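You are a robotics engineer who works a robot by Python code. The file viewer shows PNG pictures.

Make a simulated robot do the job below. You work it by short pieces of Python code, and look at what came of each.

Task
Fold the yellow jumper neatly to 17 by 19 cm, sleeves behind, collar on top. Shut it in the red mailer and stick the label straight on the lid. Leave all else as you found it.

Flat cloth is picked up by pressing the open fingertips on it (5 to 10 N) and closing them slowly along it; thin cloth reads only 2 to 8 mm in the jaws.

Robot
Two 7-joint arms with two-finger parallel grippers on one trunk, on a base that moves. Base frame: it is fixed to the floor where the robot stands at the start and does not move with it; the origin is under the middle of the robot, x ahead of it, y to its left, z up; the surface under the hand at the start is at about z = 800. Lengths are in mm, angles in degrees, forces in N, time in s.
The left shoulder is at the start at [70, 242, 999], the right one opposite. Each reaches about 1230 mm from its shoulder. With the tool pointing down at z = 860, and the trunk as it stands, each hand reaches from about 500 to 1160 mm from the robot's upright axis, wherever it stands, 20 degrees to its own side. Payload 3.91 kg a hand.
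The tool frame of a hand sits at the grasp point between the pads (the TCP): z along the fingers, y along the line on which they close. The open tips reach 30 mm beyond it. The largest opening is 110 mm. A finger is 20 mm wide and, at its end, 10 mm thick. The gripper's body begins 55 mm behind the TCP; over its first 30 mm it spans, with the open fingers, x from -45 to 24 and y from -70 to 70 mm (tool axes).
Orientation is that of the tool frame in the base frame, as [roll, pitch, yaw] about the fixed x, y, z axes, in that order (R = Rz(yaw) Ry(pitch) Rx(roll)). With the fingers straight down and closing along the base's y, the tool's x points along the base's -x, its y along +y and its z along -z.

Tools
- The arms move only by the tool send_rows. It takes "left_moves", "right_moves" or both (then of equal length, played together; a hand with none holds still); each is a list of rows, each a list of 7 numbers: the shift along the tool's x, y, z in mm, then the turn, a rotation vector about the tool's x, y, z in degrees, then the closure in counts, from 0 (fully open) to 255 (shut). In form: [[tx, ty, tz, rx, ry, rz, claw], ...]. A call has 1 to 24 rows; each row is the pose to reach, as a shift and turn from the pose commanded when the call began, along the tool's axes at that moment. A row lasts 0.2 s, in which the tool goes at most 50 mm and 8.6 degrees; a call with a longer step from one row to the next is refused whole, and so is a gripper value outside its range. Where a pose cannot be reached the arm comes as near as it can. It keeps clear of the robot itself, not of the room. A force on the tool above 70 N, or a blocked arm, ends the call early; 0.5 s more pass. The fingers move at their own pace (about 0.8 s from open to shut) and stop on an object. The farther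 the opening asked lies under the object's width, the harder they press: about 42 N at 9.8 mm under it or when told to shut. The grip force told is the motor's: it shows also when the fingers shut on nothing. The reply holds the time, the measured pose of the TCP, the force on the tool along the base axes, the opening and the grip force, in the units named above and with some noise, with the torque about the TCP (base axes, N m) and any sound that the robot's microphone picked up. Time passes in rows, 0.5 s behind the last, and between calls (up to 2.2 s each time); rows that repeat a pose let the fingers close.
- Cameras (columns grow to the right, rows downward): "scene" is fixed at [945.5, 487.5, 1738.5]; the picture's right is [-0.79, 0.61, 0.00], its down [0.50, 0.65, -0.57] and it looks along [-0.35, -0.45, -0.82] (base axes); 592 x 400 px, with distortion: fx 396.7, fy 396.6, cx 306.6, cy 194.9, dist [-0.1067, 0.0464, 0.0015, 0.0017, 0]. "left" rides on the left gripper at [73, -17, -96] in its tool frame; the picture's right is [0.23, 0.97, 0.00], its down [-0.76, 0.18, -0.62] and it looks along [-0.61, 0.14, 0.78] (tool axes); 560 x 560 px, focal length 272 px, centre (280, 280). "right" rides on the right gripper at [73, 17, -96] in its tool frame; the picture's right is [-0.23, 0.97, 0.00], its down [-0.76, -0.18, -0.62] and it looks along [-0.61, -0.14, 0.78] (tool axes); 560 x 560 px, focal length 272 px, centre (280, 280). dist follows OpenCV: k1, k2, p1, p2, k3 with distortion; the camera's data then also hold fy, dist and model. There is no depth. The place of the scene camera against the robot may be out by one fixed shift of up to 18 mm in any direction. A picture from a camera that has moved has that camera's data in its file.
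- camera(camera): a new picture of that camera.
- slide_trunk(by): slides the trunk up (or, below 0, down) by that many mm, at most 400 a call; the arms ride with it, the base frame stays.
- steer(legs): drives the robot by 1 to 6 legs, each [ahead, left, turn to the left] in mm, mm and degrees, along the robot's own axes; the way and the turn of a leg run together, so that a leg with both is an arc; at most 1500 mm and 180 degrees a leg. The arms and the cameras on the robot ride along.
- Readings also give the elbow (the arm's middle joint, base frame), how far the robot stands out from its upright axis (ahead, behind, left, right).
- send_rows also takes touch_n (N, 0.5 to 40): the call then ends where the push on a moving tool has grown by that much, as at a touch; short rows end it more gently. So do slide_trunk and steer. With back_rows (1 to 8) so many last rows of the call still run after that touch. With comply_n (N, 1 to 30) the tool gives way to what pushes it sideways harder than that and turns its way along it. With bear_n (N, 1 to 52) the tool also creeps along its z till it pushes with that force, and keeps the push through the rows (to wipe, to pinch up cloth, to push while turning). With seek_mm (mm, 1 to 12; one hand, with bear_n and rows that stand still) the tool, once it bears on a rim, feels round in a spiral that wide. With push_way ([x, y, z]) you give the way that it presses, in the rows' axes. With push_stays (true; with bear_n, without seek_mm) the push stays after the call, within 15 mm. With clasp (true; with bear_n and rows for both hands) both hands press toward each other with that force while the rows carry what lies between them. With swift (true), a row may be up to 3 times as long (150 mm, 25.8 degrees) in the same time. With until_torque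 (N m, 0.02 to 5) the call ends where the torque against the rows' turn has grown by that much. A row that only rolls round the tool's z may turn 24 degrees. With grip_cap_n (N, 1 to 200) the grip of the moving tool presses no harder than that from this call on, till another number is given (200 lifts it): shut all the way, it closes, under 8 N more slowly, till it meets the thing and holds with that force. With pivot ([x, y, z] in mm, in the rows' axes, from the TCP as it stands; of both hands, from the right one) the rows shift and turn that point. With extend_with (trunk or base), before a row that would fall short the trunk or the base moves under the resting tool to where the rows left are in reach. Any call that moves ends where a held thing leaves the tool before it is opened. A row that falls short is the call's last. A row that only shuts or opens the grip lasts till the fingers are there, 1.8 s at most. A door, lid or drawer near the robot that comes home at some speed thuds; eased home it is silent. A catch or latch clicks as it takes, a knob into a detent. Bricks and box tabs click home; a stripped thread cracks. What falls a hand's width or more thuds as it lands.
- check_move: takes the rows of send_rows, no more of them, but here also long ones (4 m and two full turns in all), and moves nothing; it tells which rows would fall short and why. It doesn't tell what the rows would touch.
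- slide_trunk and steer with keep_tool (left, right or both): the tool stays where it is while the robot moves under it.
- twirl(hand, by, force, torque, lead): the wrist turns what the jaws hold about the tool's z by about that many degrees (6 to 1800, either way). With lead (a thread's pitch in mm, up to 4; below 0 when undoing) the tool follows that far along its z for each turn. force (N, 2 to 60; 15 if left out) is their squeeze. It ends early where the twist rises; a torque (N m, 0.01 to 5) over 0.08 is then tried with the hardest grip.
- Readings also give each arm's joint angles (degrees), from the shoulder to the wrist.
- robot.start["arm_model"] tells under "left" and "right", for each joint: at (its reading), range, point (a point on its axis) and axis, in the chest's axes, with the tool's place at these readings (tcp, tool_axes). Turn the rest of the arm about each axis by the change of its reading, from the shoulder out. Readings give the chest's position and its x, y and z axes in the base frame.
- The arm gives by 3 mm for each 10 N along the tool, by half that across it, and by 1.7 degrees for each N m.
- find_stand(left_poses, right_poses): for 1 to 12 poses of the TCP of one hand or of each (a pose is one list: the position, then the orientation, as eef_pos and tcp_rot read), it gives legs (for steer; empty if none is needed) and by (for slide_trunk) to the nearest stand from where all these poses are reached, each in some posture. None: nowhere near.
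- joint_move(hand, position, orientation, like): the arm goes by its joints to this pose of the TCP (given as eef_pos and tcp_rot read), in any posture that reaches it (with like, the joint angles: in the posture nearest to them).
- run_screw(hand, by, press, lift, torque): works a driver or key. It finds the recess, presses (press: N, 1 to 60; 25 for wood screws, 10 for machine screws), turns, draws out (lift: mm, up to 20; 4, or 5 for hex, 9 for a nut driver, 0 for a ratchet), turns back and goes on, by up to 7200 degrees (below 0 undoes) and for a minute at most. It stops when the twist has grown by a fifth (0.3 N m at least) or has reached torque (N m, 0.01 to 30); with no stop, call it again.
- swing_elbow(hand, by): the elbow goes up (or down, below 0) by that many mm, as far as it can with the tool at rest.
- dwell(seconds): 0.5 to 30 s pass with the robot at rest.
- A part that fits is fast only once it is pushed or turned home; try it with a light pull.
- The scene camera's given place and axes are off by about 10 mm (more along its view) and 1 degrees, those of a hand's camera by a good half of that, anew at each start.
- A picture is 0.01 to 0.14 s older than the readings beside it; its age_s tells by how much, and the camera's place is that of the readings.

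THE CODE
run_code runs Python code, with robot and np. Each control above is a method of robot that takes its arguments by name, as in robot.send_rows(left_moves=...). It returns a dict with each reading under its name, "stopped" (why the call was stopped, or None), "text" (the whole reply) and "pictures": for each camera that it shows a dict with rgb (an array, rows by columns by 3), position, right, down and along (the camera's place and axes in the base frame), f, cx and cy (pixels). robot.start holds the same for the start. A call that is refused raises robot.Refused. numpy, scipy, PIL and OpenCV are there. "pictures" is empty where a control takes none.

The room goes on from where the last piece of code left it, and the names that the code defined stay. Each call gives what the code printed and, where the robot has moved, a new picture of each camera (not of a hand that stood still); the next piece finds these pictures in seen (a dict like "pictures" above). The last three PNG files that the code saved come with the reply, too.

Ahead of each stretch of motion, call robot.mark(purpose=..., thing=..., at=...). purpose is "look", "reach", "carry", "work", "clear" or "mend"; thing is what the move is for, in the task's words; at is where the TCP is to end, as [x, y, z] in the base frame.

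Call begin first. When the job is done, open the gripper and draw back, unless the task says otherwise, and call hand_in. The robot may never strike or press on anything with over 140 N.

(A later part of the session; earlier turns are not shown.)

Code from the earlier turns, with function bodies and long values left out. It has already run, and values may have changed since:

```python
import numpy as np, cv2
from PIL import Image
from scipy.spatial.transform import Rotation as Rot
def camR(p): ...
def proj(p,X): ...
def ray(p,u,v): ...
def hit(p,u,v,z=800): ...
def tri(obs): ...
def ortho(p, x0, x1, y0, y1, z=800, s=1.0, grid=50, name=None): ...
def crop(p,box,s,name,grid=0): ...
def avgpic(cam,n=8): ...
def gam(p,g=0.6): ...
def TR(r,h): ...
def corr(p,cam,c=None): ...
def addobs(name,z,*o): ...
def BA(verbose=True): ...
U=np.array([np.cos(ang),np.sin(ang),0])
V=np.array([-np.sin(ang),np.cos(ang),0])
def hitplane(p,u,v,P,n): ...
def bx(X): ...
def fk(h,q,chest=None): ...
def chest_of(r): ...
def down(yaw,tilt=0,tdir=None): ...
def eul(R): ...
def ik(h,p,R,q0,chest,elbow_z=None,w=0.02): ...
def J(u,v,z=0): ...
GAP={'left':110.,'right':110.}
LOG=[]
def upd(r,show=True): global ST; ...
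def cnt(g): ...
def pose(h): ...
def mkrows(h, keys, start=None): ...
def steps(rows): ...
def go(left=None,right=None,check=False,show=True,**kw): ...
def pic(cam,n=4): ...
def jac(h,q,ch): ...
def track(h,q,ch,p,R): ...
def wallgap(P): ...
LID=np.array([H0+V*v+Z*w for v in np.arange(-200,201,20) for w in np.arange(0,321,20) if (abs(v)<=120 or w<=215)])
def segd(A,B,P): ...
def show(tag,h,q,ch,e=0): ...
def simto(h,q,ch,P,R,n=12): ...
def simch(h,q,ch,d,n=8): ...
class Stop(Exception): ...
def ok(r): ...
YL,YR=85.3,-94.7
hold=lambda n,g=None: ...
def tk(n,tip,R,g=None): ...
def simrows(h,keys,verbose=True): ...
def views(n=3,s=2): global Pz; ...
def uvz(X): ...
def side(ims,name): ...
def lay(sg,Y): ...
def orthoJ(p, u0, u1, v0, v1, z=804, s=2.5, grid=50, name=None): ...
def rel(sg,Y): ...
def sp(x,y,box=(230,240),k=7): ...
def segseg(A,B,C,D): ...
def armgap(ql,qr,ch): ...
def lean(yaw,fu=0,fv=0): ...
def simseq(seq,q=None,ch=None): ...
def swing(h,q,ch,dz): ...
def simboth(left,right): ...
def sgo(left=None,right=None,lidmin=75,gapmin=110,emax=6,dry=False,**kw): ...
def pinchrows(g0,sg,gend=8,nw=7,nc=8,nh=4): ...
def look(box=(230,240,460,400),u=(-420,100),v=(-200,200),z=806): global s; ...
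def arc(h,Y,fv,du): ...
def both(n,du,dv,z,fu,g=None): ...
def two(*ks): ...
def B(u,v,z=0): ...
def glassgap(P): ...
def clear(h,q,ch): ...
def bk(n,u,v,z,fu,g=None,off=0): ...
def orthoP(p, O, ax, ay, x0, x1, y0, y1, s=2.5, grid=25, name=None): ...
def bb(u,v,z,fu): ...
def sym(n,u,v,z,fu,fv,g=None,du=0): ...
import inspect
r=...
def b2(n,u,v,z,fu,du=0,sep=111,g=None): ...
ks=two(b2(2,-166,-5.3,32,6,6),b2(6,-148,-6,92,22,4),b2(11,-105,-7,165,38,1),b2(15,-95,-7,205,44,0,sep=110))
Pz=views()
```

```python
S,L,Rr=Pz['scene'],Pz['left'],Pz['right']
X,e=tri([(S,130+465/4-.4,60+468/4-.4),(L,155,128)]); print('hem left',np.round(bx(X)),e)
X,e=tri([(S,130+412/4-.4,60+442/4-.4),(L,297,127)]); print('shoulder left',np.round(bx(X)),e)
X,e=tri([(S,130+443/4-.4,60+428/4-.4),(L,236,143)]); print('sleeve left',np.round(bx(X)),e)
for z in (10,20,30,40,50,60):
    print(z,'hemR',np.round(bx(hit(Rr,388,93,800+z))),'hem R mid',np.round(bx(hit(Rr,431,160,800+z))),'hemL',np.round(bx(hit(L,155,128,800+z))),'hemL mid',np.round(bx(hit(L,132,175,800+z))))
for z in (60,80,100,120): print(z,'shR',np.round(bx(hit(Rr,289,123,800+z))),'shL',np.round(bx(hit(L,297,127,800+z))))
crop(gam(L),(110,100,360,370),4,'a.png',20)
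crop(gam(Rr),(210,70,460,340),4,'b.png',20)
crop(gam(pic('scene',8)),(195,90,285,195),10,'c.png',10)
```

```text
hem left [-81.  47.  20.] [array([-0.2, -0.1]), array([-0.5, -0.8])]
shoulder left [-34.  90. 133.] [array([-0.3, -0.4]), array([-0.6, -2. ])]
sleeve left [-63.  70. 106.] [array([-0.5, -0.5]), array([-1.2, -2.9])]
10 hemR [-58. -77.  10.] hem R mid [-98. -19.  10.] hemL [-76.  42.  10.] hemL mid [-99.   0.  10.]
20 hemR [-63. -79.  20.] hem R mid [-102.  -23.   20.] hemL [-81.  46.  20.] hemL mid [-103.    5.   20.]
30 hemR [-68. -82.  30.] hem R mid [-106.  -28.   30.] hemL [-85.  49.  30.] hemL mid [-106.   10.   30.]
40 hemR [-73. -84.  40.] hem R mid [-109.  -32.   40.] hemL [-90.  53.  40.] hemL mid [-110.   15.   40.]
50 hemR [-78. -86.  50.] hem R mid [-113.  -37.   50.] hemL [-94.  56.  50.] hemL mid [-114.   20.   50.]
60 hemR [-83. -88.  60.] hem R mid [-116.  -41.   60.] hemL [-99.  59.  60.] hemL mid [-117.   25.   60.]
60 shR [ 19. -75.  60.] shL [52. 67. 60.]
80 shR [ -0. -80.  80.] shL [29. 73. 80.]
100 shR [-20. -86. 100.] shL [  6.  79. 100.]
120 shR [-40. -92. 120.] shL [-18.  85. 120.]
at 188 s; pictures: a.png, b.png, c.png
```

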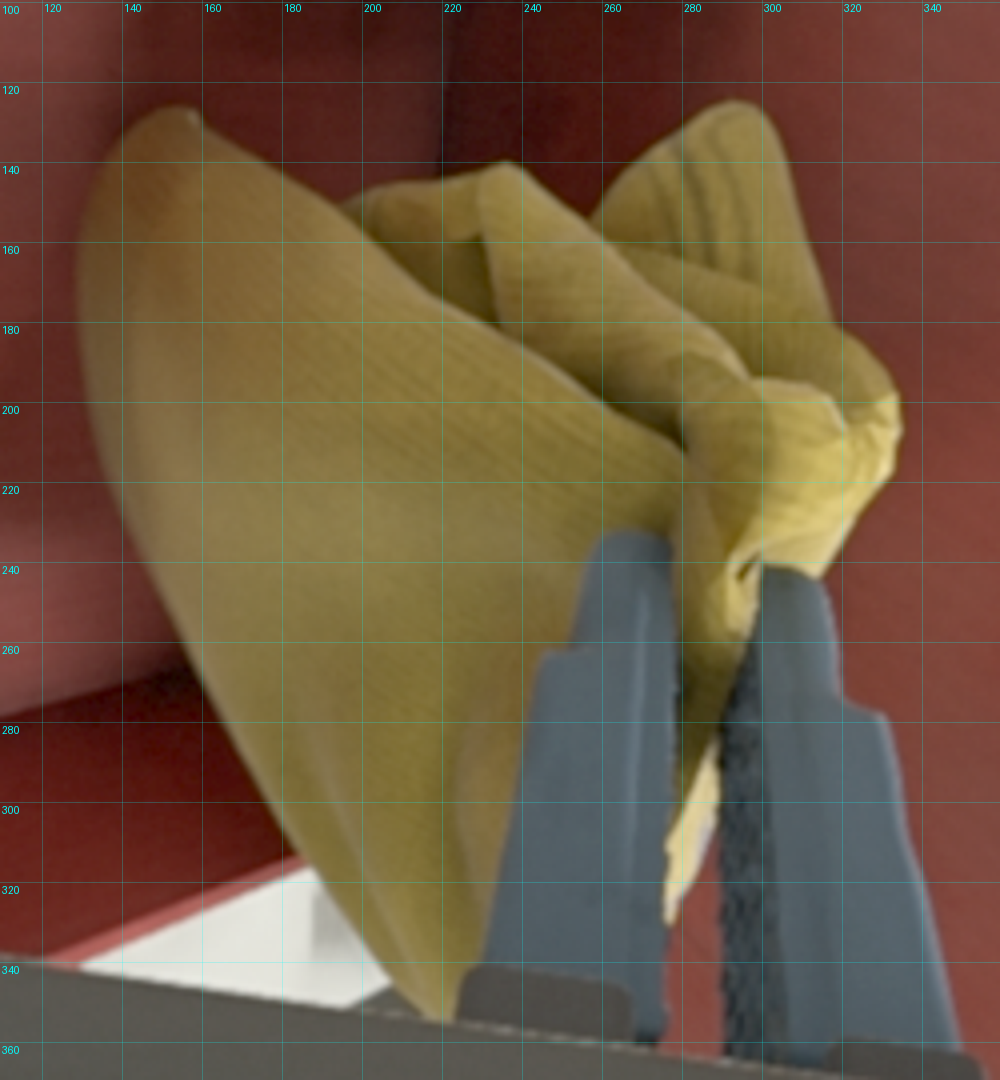

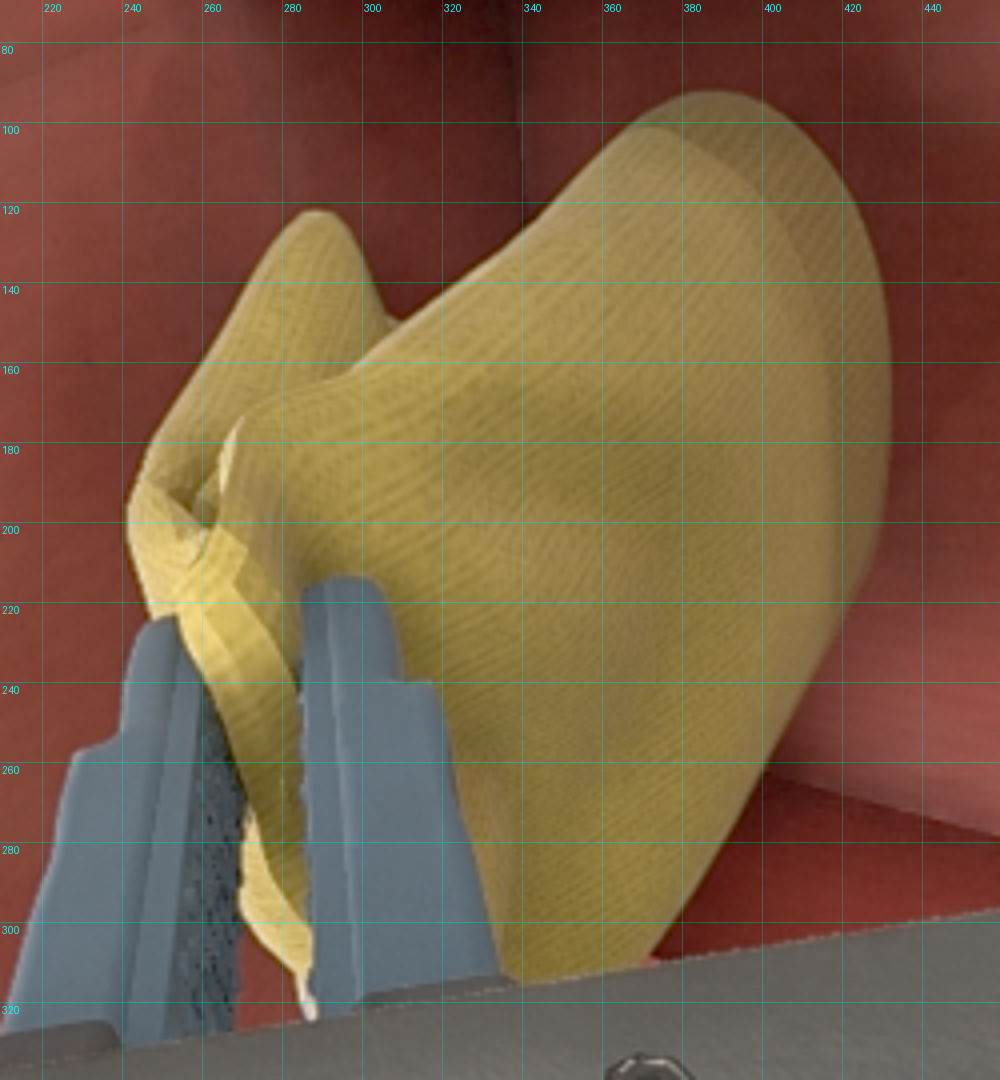

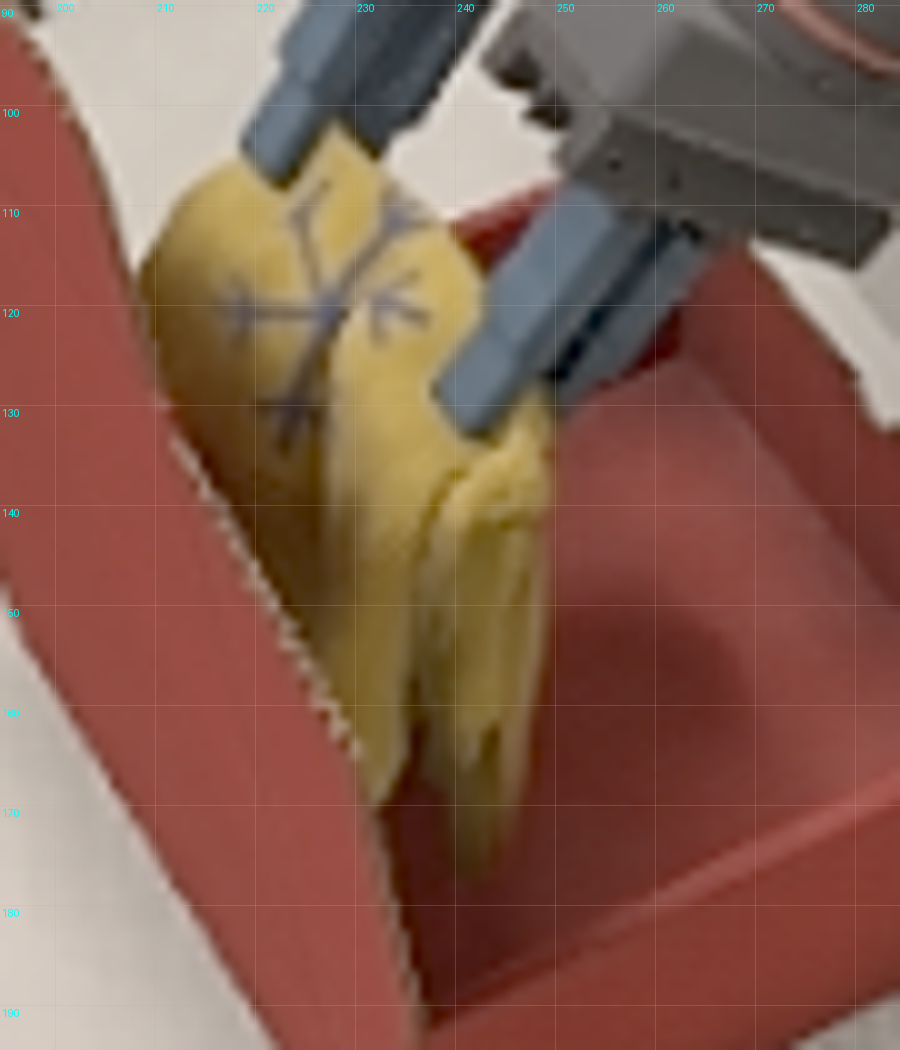

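```python
for r in LOG[-14:]:
    if 'left_eef_pos' in r and 'right_eef_pos' in r:
        o=[]
        for h in ('left','right'):
            R=Rot.from_euler('xyz',r[h+'_tcp_rot'],degrees=True).as_matrix(); tip=np.array(r[h+'_eef_pos'])+30*R[:,2]
            o.append((np.round(bx(tip)).astype(int).tolist(), int(round(np.degrees(np.arctan2(R[:,2]@U,-R[2,2])))), r[h+'_finger_gap']))
        print(r.get('t'),o)
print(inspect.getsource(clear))
print(LID if 'LID' in globals() else None)
```

```text
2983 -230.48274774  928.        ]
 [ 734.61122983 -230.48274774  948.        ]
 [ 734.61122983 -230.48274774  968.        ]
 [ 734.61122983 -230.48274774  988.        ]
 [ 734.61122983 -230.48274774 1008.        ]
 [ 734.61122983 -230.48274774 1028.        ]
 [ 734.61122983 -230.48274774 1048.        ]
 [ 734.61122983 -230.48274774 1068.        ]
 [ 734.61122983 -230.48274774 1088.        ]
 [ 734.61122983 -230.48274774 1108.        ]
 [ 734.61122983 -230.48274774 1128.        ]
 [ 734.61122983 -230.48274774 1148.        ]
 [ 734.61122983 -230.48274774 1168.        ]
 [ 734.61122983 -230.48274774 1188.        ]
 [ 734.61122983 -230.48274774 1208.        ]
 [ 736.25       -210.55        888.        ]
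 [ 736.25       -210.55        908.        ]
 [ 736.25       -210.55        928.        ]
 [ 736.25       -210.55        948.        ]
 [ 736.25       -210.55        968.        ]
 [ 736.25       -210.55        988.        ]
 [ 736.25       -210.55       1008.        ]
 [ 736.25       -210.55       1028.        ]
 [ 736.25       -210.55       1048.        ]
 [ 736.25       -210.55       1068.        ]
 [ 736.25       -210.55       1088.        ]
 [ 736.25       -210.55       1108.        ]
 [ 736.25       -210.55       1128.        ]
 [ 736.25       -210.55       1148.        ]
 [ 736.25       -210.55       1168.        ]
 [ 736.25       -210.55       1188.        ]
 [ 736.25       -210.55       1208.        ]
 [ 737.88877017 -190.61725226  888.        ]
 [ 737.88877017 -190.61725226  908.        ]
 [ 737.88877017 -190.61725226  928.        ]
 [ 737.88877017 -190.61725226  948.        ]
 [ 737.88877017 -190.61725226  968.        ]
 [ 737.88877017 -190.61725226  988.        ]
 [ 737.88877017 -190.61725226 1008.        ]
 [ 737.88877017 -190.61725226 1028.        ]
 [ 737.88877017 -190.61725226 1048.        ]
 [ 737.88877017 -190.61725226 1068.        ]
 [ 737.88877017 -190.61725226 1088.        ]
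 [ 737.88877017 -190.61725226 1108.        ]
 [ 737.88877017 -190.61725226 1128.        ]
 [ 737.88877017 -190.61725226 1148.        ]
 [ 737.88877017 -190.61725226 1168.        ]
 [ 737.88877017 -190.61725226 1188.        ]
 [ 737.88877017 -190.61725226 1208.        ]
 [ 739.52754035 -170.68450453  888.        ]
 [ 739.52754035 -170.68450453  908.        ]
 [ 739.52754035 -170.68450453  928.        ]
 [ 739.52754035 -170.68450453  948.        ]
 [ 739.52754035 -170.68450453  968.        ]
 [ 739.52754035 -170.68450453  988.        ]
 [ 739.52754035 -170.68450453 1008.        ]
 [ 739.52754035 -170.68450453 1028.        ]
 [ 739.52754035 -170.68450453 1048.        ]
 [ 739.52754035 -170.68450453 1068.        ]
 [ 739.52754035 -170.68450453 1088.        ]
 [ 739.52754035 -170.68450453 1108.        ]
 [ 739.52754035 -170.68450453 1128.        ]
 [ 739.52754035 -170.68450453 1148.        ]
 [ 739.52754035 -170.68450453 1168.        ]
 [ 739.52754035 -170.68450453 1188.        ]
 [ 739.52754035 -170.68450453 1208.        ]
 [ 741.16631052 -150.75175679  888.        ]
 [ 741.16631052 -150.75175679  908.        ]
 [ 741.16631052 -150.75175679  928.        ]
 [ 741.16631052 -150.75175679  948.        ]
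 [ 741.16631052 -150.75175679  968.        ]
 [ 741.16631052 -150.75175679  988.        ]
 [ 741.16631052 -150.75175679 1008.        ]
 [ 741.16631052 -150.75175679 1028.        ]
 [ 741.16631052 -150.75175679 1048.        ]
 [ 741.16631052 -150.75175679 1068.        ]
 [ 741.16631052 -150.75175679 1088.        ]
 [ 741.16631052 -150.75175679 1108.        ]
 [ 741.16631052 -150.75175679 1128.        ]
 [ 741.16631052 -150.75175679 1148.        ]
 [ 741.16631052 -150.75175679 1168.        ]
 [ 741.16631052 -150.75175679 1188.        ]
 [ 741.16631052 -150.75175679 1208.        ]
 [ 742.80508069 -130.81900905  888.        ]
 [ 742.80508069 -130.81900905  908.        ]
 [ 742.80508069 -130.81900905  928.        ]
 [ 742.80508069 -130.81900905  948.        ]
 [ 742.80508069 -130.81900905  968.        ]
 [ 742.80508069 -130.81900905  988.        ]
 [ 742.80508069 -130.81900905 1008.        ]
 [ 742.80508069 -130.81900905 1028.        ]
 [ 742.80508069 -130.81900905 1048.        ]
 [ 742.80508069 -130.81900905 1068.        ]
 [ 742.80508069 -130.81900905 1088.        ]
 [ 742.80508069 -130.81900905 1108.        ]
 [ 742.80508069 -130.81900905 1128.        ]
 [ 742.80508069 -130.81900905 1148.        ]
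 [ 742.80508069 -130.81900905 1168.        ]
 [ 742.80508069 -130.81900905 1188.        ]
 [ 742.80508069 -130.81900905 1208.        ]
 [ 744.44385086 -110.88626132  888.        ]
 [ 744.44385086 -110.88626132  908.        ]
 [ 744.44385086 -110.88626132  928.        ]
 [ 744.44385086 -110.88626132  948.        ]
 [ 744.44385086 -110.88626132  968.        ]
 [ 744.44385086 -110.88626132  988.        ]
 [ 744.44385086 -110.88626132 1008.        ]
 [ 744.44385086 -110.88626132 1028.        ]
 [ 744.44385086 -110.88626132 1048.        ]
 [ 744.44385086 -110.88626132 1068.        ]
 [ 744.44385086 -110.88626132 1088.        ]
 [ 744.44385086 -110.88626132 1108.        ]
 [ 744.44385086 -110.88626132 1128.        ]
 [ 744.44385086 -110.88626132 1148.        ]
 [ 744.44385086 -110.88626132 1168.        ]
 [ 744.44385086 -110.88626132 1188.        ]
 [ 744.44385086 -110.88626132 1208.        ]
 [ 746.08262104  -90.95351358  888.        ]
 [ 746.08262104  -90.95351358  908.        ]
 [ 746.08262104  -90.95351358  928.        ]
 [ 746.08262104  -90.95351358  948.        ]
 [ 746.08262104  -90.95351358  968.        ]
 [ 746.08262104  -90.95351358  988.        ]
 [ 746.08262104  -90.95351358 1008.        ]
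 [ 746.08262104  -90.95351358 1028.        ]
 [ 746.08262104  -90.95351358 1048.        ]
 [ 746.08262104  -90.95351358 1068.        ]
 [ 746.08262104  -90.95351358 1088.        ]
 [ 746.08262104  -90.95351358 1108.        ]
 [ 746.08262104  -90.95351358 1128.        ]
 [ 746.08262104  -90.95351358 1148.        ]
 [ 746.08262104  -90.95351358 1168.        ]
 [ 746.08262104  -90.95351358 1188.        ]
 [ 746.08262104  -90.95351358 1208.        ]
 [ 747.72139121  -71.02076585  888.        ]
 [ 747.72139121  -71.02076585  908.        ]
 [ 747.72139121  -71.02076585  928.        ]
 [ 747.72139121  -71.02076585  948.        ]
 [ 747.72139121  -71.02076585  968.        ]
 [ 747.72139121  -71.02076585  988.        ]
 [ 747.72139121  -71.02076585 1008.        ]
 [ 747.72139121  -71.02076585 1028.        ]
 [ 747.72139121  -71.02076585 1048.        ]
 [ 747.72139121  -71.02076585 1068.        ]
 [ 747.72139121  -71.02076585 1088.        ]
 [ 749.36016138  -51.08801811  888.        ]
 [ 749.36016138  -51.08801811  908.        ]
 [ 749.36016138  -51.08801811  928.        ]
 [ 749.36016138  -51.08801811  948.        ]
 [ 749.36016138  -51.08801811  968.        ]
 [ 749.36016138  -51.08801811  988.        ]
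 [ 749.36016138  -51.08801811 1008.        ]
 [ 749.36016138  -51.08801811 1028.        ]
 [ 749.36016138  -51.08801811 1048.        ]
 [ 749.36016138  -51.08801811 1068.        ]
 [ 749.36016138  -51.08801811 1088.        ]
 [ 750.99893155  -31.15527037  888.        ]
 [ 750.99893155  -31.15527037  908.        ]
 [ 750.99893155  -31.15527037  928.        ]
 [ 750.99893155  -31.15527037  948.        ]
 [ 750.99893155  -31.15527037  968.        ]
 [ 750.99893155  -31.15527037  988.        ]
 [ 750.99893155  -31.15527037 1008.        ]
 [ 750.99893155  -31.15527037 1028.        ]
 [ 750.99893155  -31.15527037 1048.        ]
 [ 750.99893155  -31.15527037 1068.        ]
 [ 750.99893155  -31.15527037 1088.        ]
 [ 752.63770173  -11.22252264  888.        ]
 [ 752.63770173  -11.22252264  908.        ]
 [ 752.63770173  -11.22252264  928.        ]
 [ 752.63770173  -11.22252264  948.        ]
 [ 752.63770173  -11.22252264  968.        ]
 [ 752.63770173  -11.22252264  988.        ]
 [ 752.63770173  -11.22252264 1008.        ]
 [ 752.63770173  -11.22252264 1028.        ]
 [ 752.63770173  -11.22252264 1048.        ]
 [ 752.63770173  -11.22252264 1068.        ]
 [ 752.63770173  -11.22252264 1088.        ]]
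at 188 s; pictures: none, as the robot has not moved
```

```python
for r in LOG[-14:]:
    if 'left_eef_pos' in r and 'right_eef_pos' in r:
        o=[]
        for h in ('left','right'):
            R=Rot.from_euler('xyz',r[h+'_tcp_rot'],degrees=True).as_matrix(); tip=np.array(r[h+'_eef_pos'])+30*R[:,2]
            o.append((np.round(bx(tip)).astype(int).tolist(), int(round(np.degrees(np.arctan2(R[:,2]@U,-R[2,2])))), r[h+'_finger_gap']))
        print(r.get('t'),o)
print(LID.shape)
```

```text
135.3 [([147, 652, 85], 0, 31.2), ([147, 511, 84], 0, 30.6)]
136.6 [([147, 652, 85], 0, 31.2), ([147, 511, 84], 0, 30.6)]
140.7 [([-37, 644, 24], 17, 44.2), ([-28, 524, 24], 17, 43.6)]
145.3 [([-17, 643, 15], 17, 8.4), ([-9, 524, 16], 17, 8.6)]
148.7 [([-43, 617, 223], 35, 7.9), ([-33, 500, 224], 35, 7.9)]
151.3 [([-42, 617, 223], 35, 7.9), ([-33, 500, 223], 35, 7.9)]
154.9 [([-114, 406, 294], 42, 7.7), ([-105, 289, 294], 42, 7.7)]
159.3 [([-176, 56, 295], 42, 7.7), ([-167, -61, 294], 42, 7.7)]
165.4 [([-97, 51, 122], 40, 7.7), ([-87, -66, 122], 40, 7.7)]
169.3 [([-189, 49, 24], 13, 7.5), ([-181, -68, 25], 13, 7.5)]
173.6 [([-139, 83, 189], 26, 30.6), ([-140, -87, 189], 26, 30.6)]
177.3 [([-190, 52, 29], 3, 44.4), ([-178, -63, 29], 3, 44.7)]
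181.8 [([-175, 51, 18], 3, 8.6), ([-162, -61, 19], 3, 10.6)]
185.7 [([-95, 48, 203], 44, 8.1), ([-95, -62, 203], 44, 10.1)]
(309, 3)
at 188 s; pictures: none, as the robot has not moved
```

```python
ks=two(b2(3,-68,-5.5,204,47,0,sep=110),b2(7,-36,-4,200,51,0,sep=110))
robot.mark(purpose='mend',thing='yellow jumper',at=B(-59,51,219).tolist())
sgo(**ks,lidmin=45)
Pz=views()
S,L,Rr=Pz['scene'],Pz['left'],Pz['right']
crop(gam(Pz['scene']),(130,60,350,240),4,'a.png')
side([Image.fromarray(gam(Pz['left'])['rgb']),Image.fromarray(gam(Pz['right'])['rgb'])],'b.png')
```

```text
sim left steps 9.1 1.0 q [25, 11, -39, 113, -3, -81, -50] elb [235, 188, 899] wall 516 lid 65 err 0.1
sim right steps 9.0 1.0 q [26, 29, -39, 119, 3, -83, -38] elb [222, -615, 943] wall 385 lid 65 err 0.1
arm gap 117
t 190.1 stopped: None
  left [681.2, -153.8, 1019.0] [129.1, 3.9, 85.4] F [-0.1, 0.3, -1.0] gap 8.1 31.1 q [25, 11, -39, 113, -4, -82, -51] elb [231.0, 188.0, 896.0]
  right [672.2, -265.9, 1018.5] [-129.1, 4.0, -94.4] F [0.5, 0.1, -0.1] gap 10.1 38.3 q [26, 29, -39, 119, 3, -83, -38] elb [220.0, -613.0, 945.0]
   left joints allow a turn about the tool's z of: [220.0, -50.0] | right joints allow a turn about the tool's z of: [100.0, -220.0] | robot x, y, heading: [-90.1, -132.8, 0.4] | stops so far: 2
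at 190 s; pictures: scene, right, left, a.png, b.png
```

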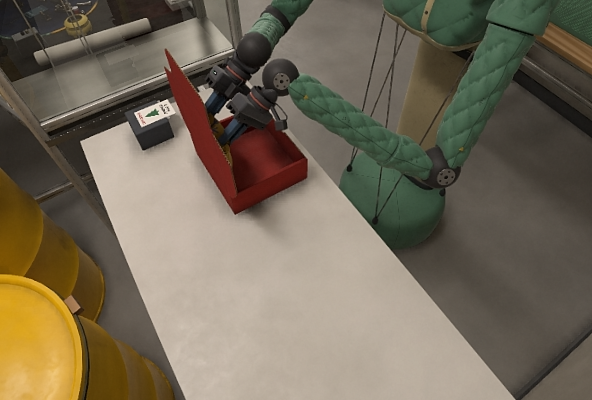

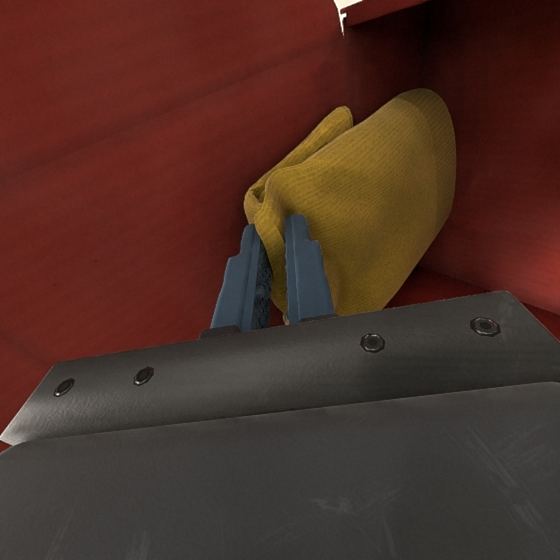

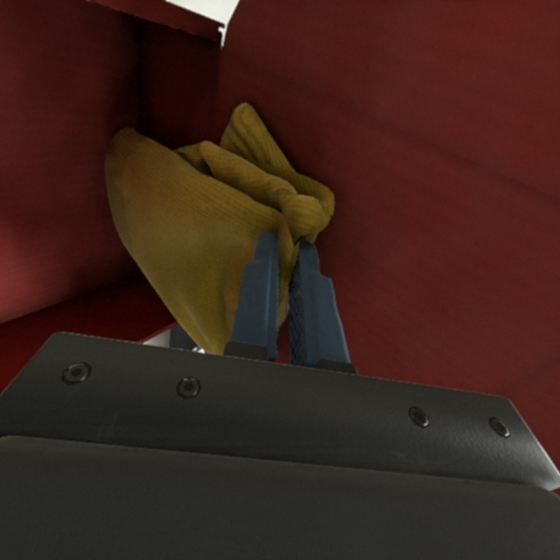

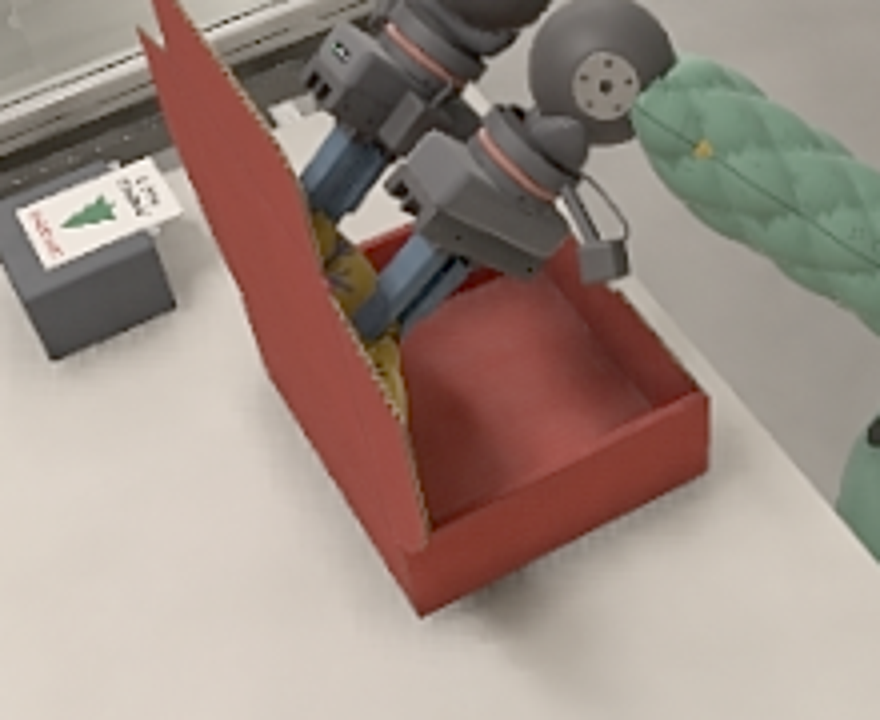

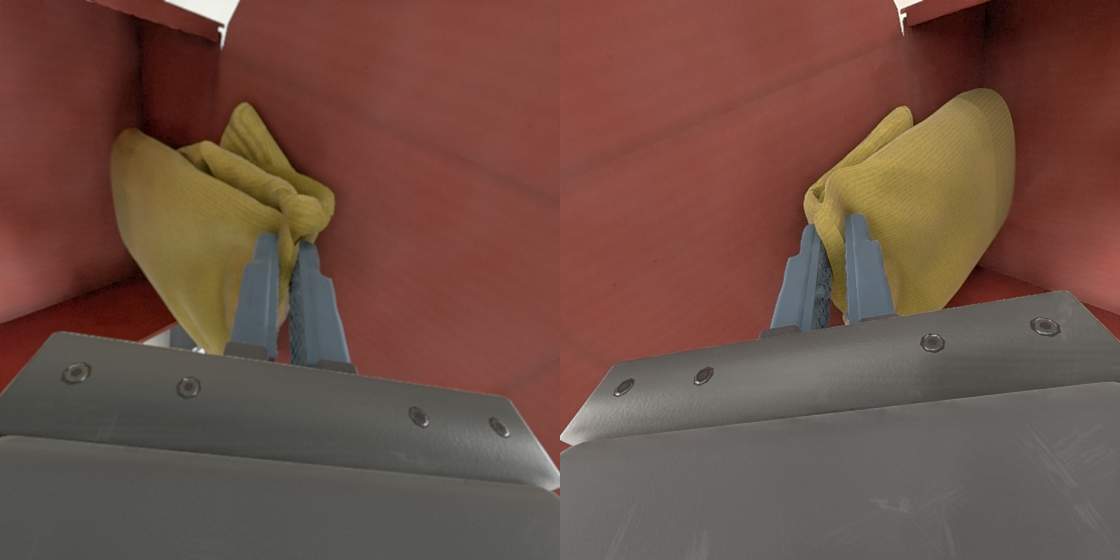

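```python
for z in (10,16,22,30):
    print(z,'hemR',np.round(bx(hit(Rr,425,89,800+z))),'hem R mid',np.round(bx(hit(Rr,455,135,800+z))),np.round(bx(hit(Rr,453,190,800+z))),'hemL',np.round(bx(hit(L,128,129,800+z))),'hemL mid',np.round(bx(hit(L,107,165,800+z))),np.round(bx(hit(L,116,225,800+z))))
a=orthoP(gam(L),B(0,0,16),-V,U,-130,130,-130,20,3.5,20); b=orthoP(gam(Rr),B(0,0,16),-V,U,-130,130,-130,20,3.5,20)
a.save('a.png'); b.save('b.png')
```

```text
10 hemR [ -8. -73.  10.] hem R mid [-36. -38.  10.] [-40.  10.  10.] hemL [-19.  45.  10.] hemL mid [-39.  16.  10.] [-38. -45.  10.]
16 hemR [-11. -74.  16.] hem R mid [-38. -40.  16.] [-43.   6.  16.] hemL [-22.  47.  16.] hemL mid [-42.  19.  16.] [-40. -40.  16.]
22 hemR [-15. -76.  22.] hem R mid [-41. -43.  22.] [-45.   3.  22.] hemL [-25.  49.  22.] hemL mid [-44.  22.  22.] [-43. -36.  22.]
30 hemR [-19. -78.  30.] hem R mid [-44. -46.  30.] [-48.  -2.  30.] hemL [-29.  52.  30.] hemL mid [-48.  25.  30.] [-46. -30.  30.]
at 190 s; pictures: a.png, b.png
```

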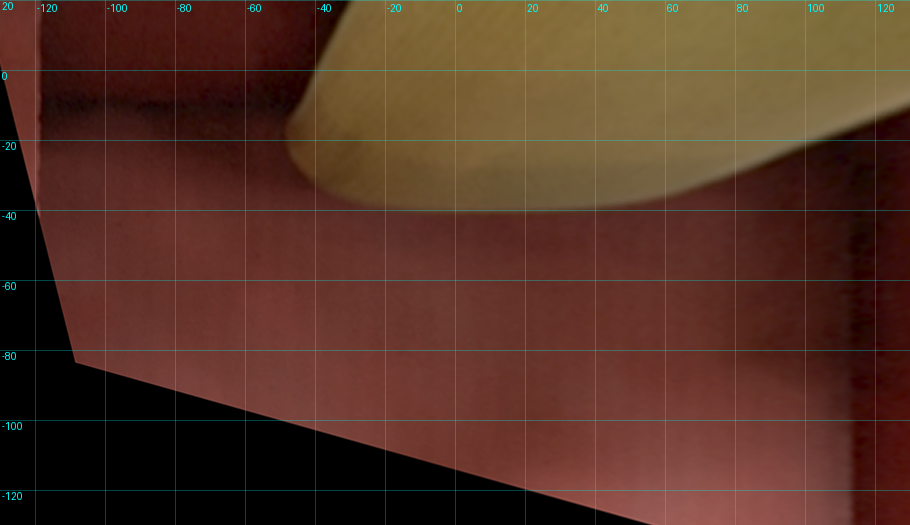

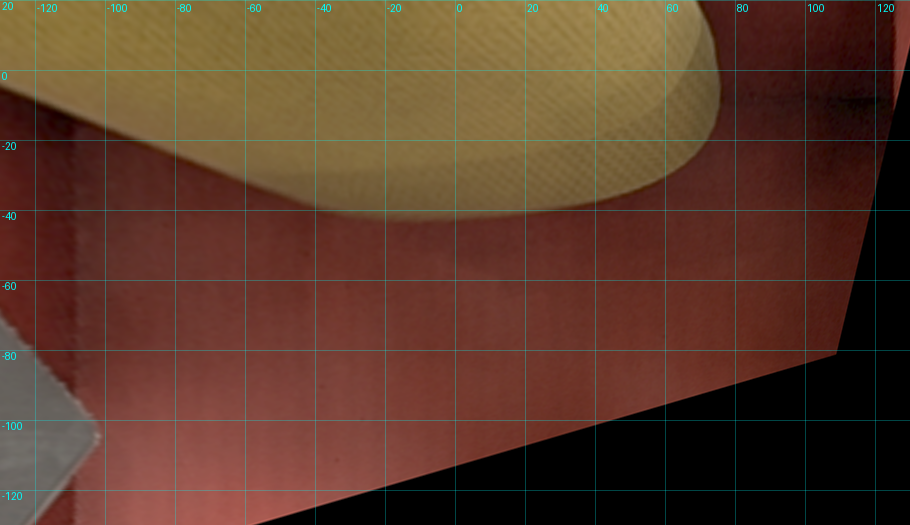

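```python
ks=two(b2(2,-29,-4,192,51,0,sep=110),b2(4,-37,-4,181,50,0,sep=110),b2(6,-61,-4,166,46,0,sep=110),b2(10,-110,-4,123,33,0,sep=110),b2(15,-170,-4,63,15,0,sep=110),b2(18,-196,-4,36,6,0,sep=110),b2(21,-207,-4,24,2,0,sep=110))
sgo(**ks,lidmin=45,dry=True)
```

```text
sim left steps 16.0 3.7 q [16, 8, -35, 108, 20, -112, -53] elb [161, 164, 863] wall 518 lid 59 err 0.3
sim right steps 16.0 3.7 q [17, 26, -36, 115, 34, -106, -39] elb [160, -597, 904] wall 382 lid 58 err 0.3
arm gap 117
at 190 s; pictures: none, as the robot has not moved
```

```python
robot.mark(purpose='mend',thing='yellow jumper',at=B(-208,53,54).tolist())
sgo(**ks,lidmin=45)
Pz=views()
S,L,Rr=Pz['scene'],Pz['left'],Pz['right']
crop(gam(Pz['scene']),(130,60,350,240),4,'a.png')
side([Image.fromarray(gam(Pz['left'])['rgb']),Image.fromarray(gam(Pz['right'])['rgb'])],'b.png')
```

```text
sim left steps 16.0 3.7 q [16, 8, -35, 108, 20, -112, -53] elb [161, 164, 863] wall 518 lid 59 err 0.3
sim right steps 16.0 3.7 q [17, 26, -36, 115, 34, -106, -39] elb [160, -597, 904] wall 382 lid 58 err 0.3
arm gap 117
t 195.0 stopped: None
  left [533.0, -141.0, 854.4] [177.8, 4.0, 85.5] F [0.5, 0.5, 1.0] gap 7.9 30.0 q [17, 8, -36, 108, 20, -111, -53] elb [160.0, 169.0, 863.0]
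  right [524.8, -253.2, 854.8] [-177.7, 4.0, -95.0] F [1.1, 0.3, 2.2] gap 9.9 36.2 q [17, 26, -36, 114, 34, -106, -39] elb [159.0, -592.0, 905.0]
   left joints allow a turn about the tool's z of: [150.0, -60.0] | right joints allow a turn about the tool's z of: [240.0, -160.0] | robot x, y, heading: [-90.1, -132.8, 0.4] | stops so far: 2
at 195 s; pictures: scene, right, left, a.png, b.png
```

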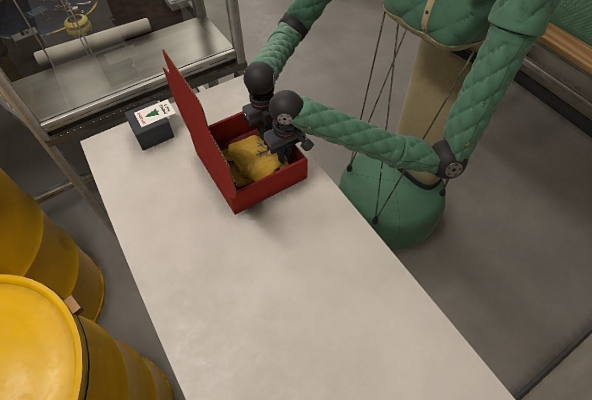

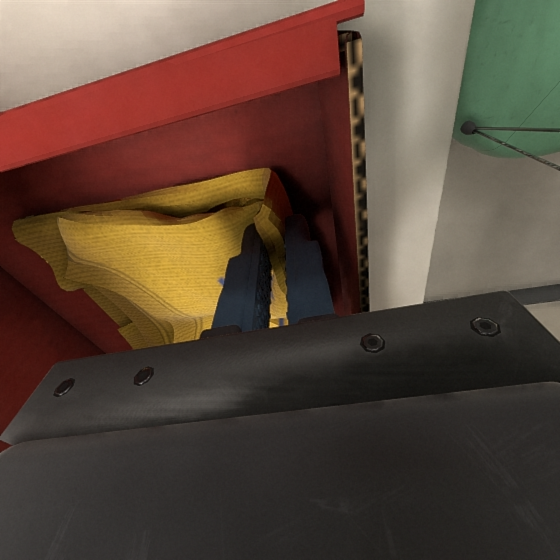

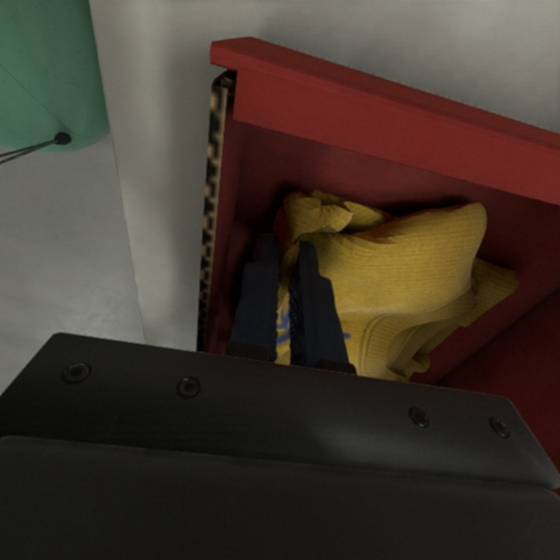

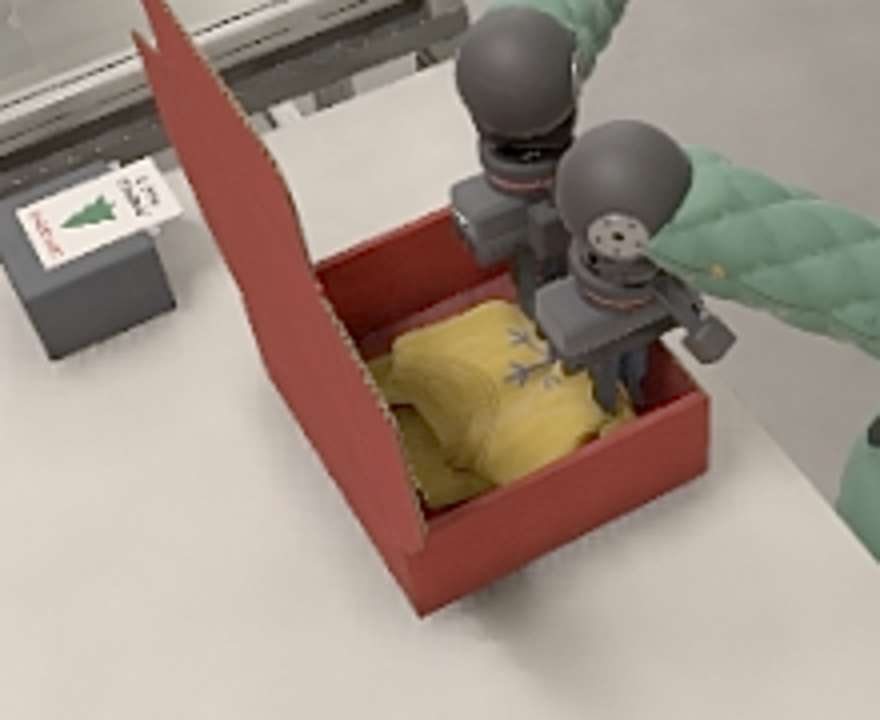

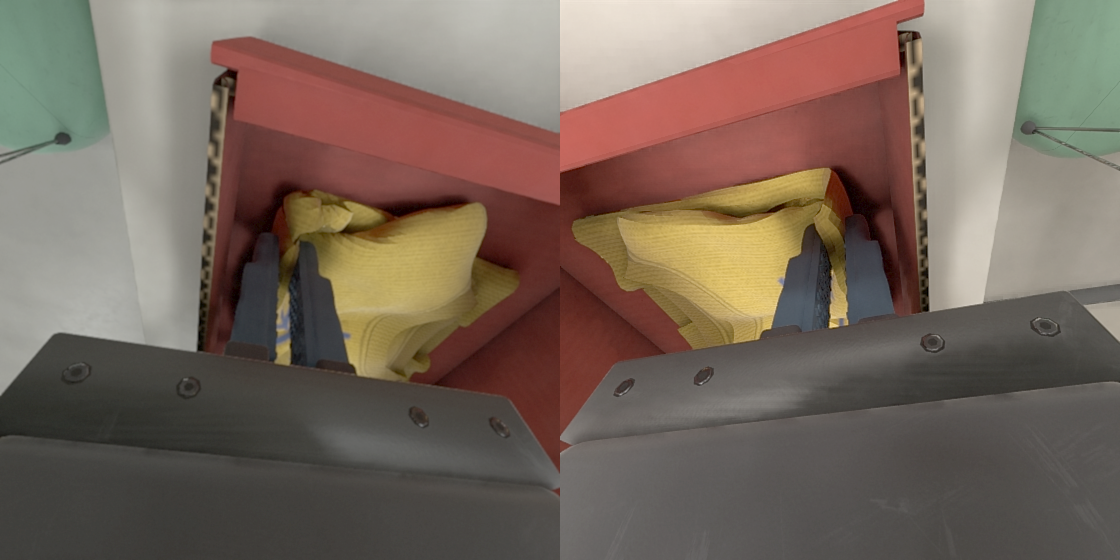

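```python
a=orthoP(gam(L),B(0,0,6),-V,U,-130,130,-245,10,2.3,20); b=orthoP(gam(Rr),B(0,0,6),-V,U,-130,130,-245,10,2.3,20)
side([a,b],'a.png')
a=orthoP(gam(L),B(0,0,32),-V,U,-130,130,-245,10,2.3,20); b=orthoP(gam(Rr),B(0,0,32),-V,U,-130,130,-245,10,2.3,20)
side([a,b],'b.png')
for n,p,u,v in (('hemL',L,519,273),('hemR',Rr,13,222)): print(n,np.round(bx(hit(p,u,v,806))))
```

```text
hemL [-45.  56.   6.]
hemR [-48. -90.   6.]
at 195 s; pictures: a.png, b.png
```

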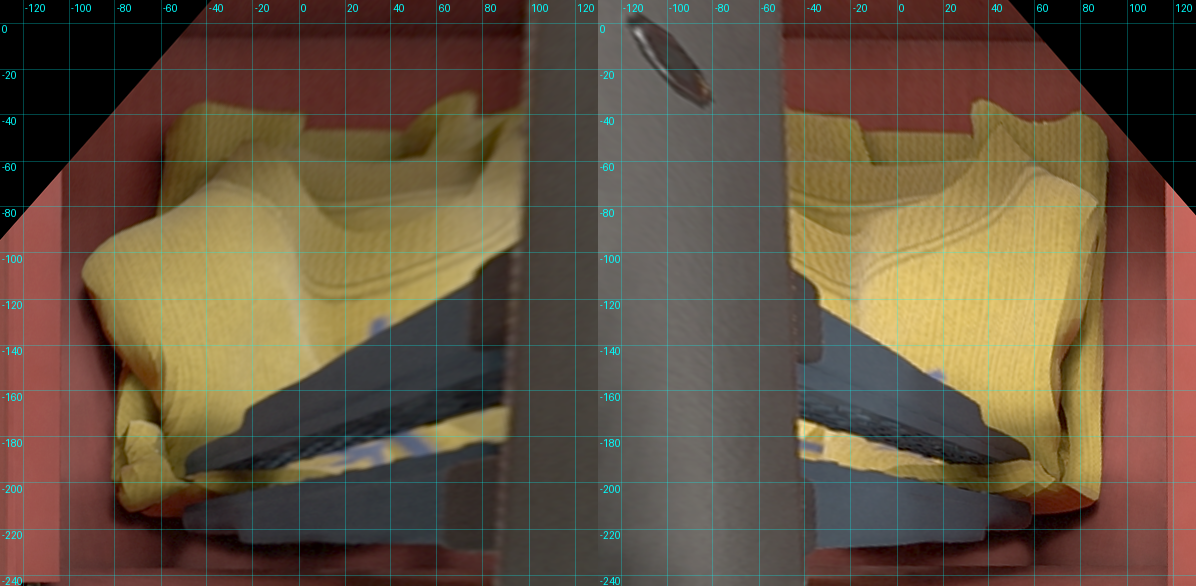

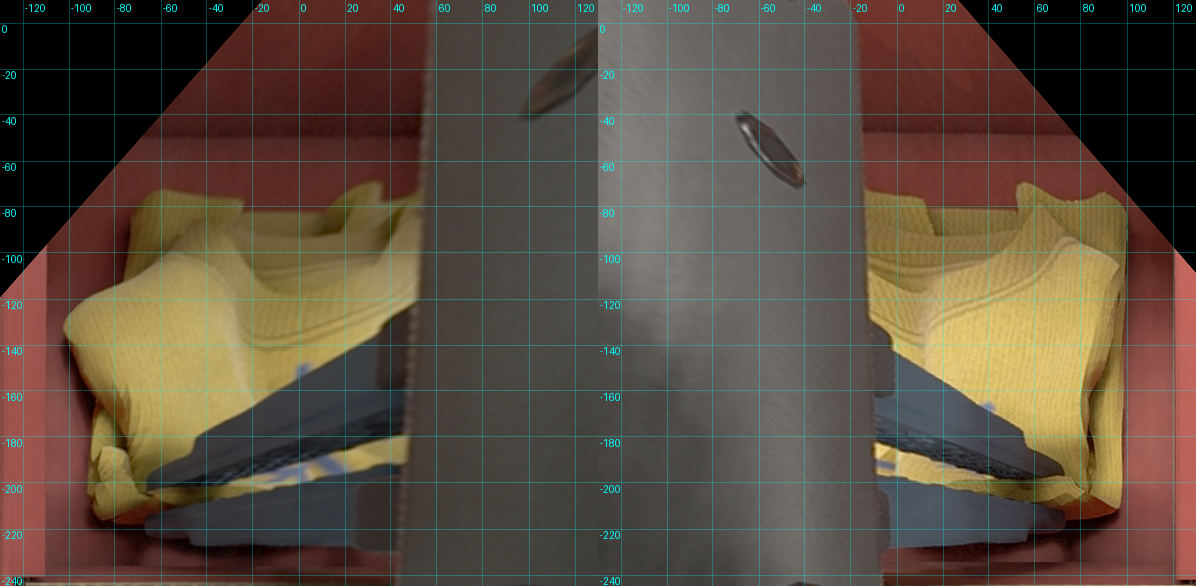

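```python
ks=two(b2(2,-204,-4,25,1,0,sep=110,g=19),b2(4,-203,-4,36,1,0,sep=110,g=22),b2(7,-196,-3.5,80,6,0,sep=118,g=24),sym(14,-150,88,170,20,4,24))
robot.mark(purpose='clear',thing='yellow jumper',at=B(-160,88,198).tolist())
sgo(**ks)
Pz=views(4)
S,L,Rr=Pz['scene'],Pz['left'],Pz['right']
crop(gam(Pz['scene']),(180,90,320,220),6,'a.png')
side([Image.fromarray(gam(Pz['left'])['rgb']),Image.fromarray(gam(Pz['right'])['rgb'])],'b.png')
a=orthoP(gam(L),B(0,0,25),-V,U,-130,130,-245,10,2.3,20); b=orthoP(gam(Rr),B(0,0,25),-V,U,-130,130,-245,10,2.3,20)
side([a,b],'c.png')
```

```text
sim left steps 16.5 2.2 q [23, 11, -33, 118, 17, -111, -53] elb [221, 190, 893] wall 524 lid 164 err 0.3
sim right steps 16.5 2.2 q [24, 30, -33, 124, 29, -106, -39] elb [206, -627, 942] wall 352 lid 164 err 0.3
arm gap 122
t 198.7 stopped: None
  left [584.5, -109.8, 997.6] [160.4, 4.2, 85.1] F [0.1, 0.0, -0.1] gap 22.0 0.0 q [23, 11, -33, 118, 17, -111, -54] elb [219.0, 192.0, 891.0]
  right [569.4, -290.1, 997.3] [-160.3, 4.1, -94.8] F [0.1, 0.3, -0.3] gap 22.9 0.1 q [29, 36, -40, 124, 35, -102, -32] elb [226.0, -670.0, 985.0]
   left joints allow a turn about the tool's z of: [190.0, -60.0] | right joints allow a turn about the tool's z of: [160.0, -160.0] | robot x, y, heading: [-90.1, -132.8, 0.4] | stops so far: 2
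at 199 s; pictures: scene, right, left, a.png, b.png, c.png
```

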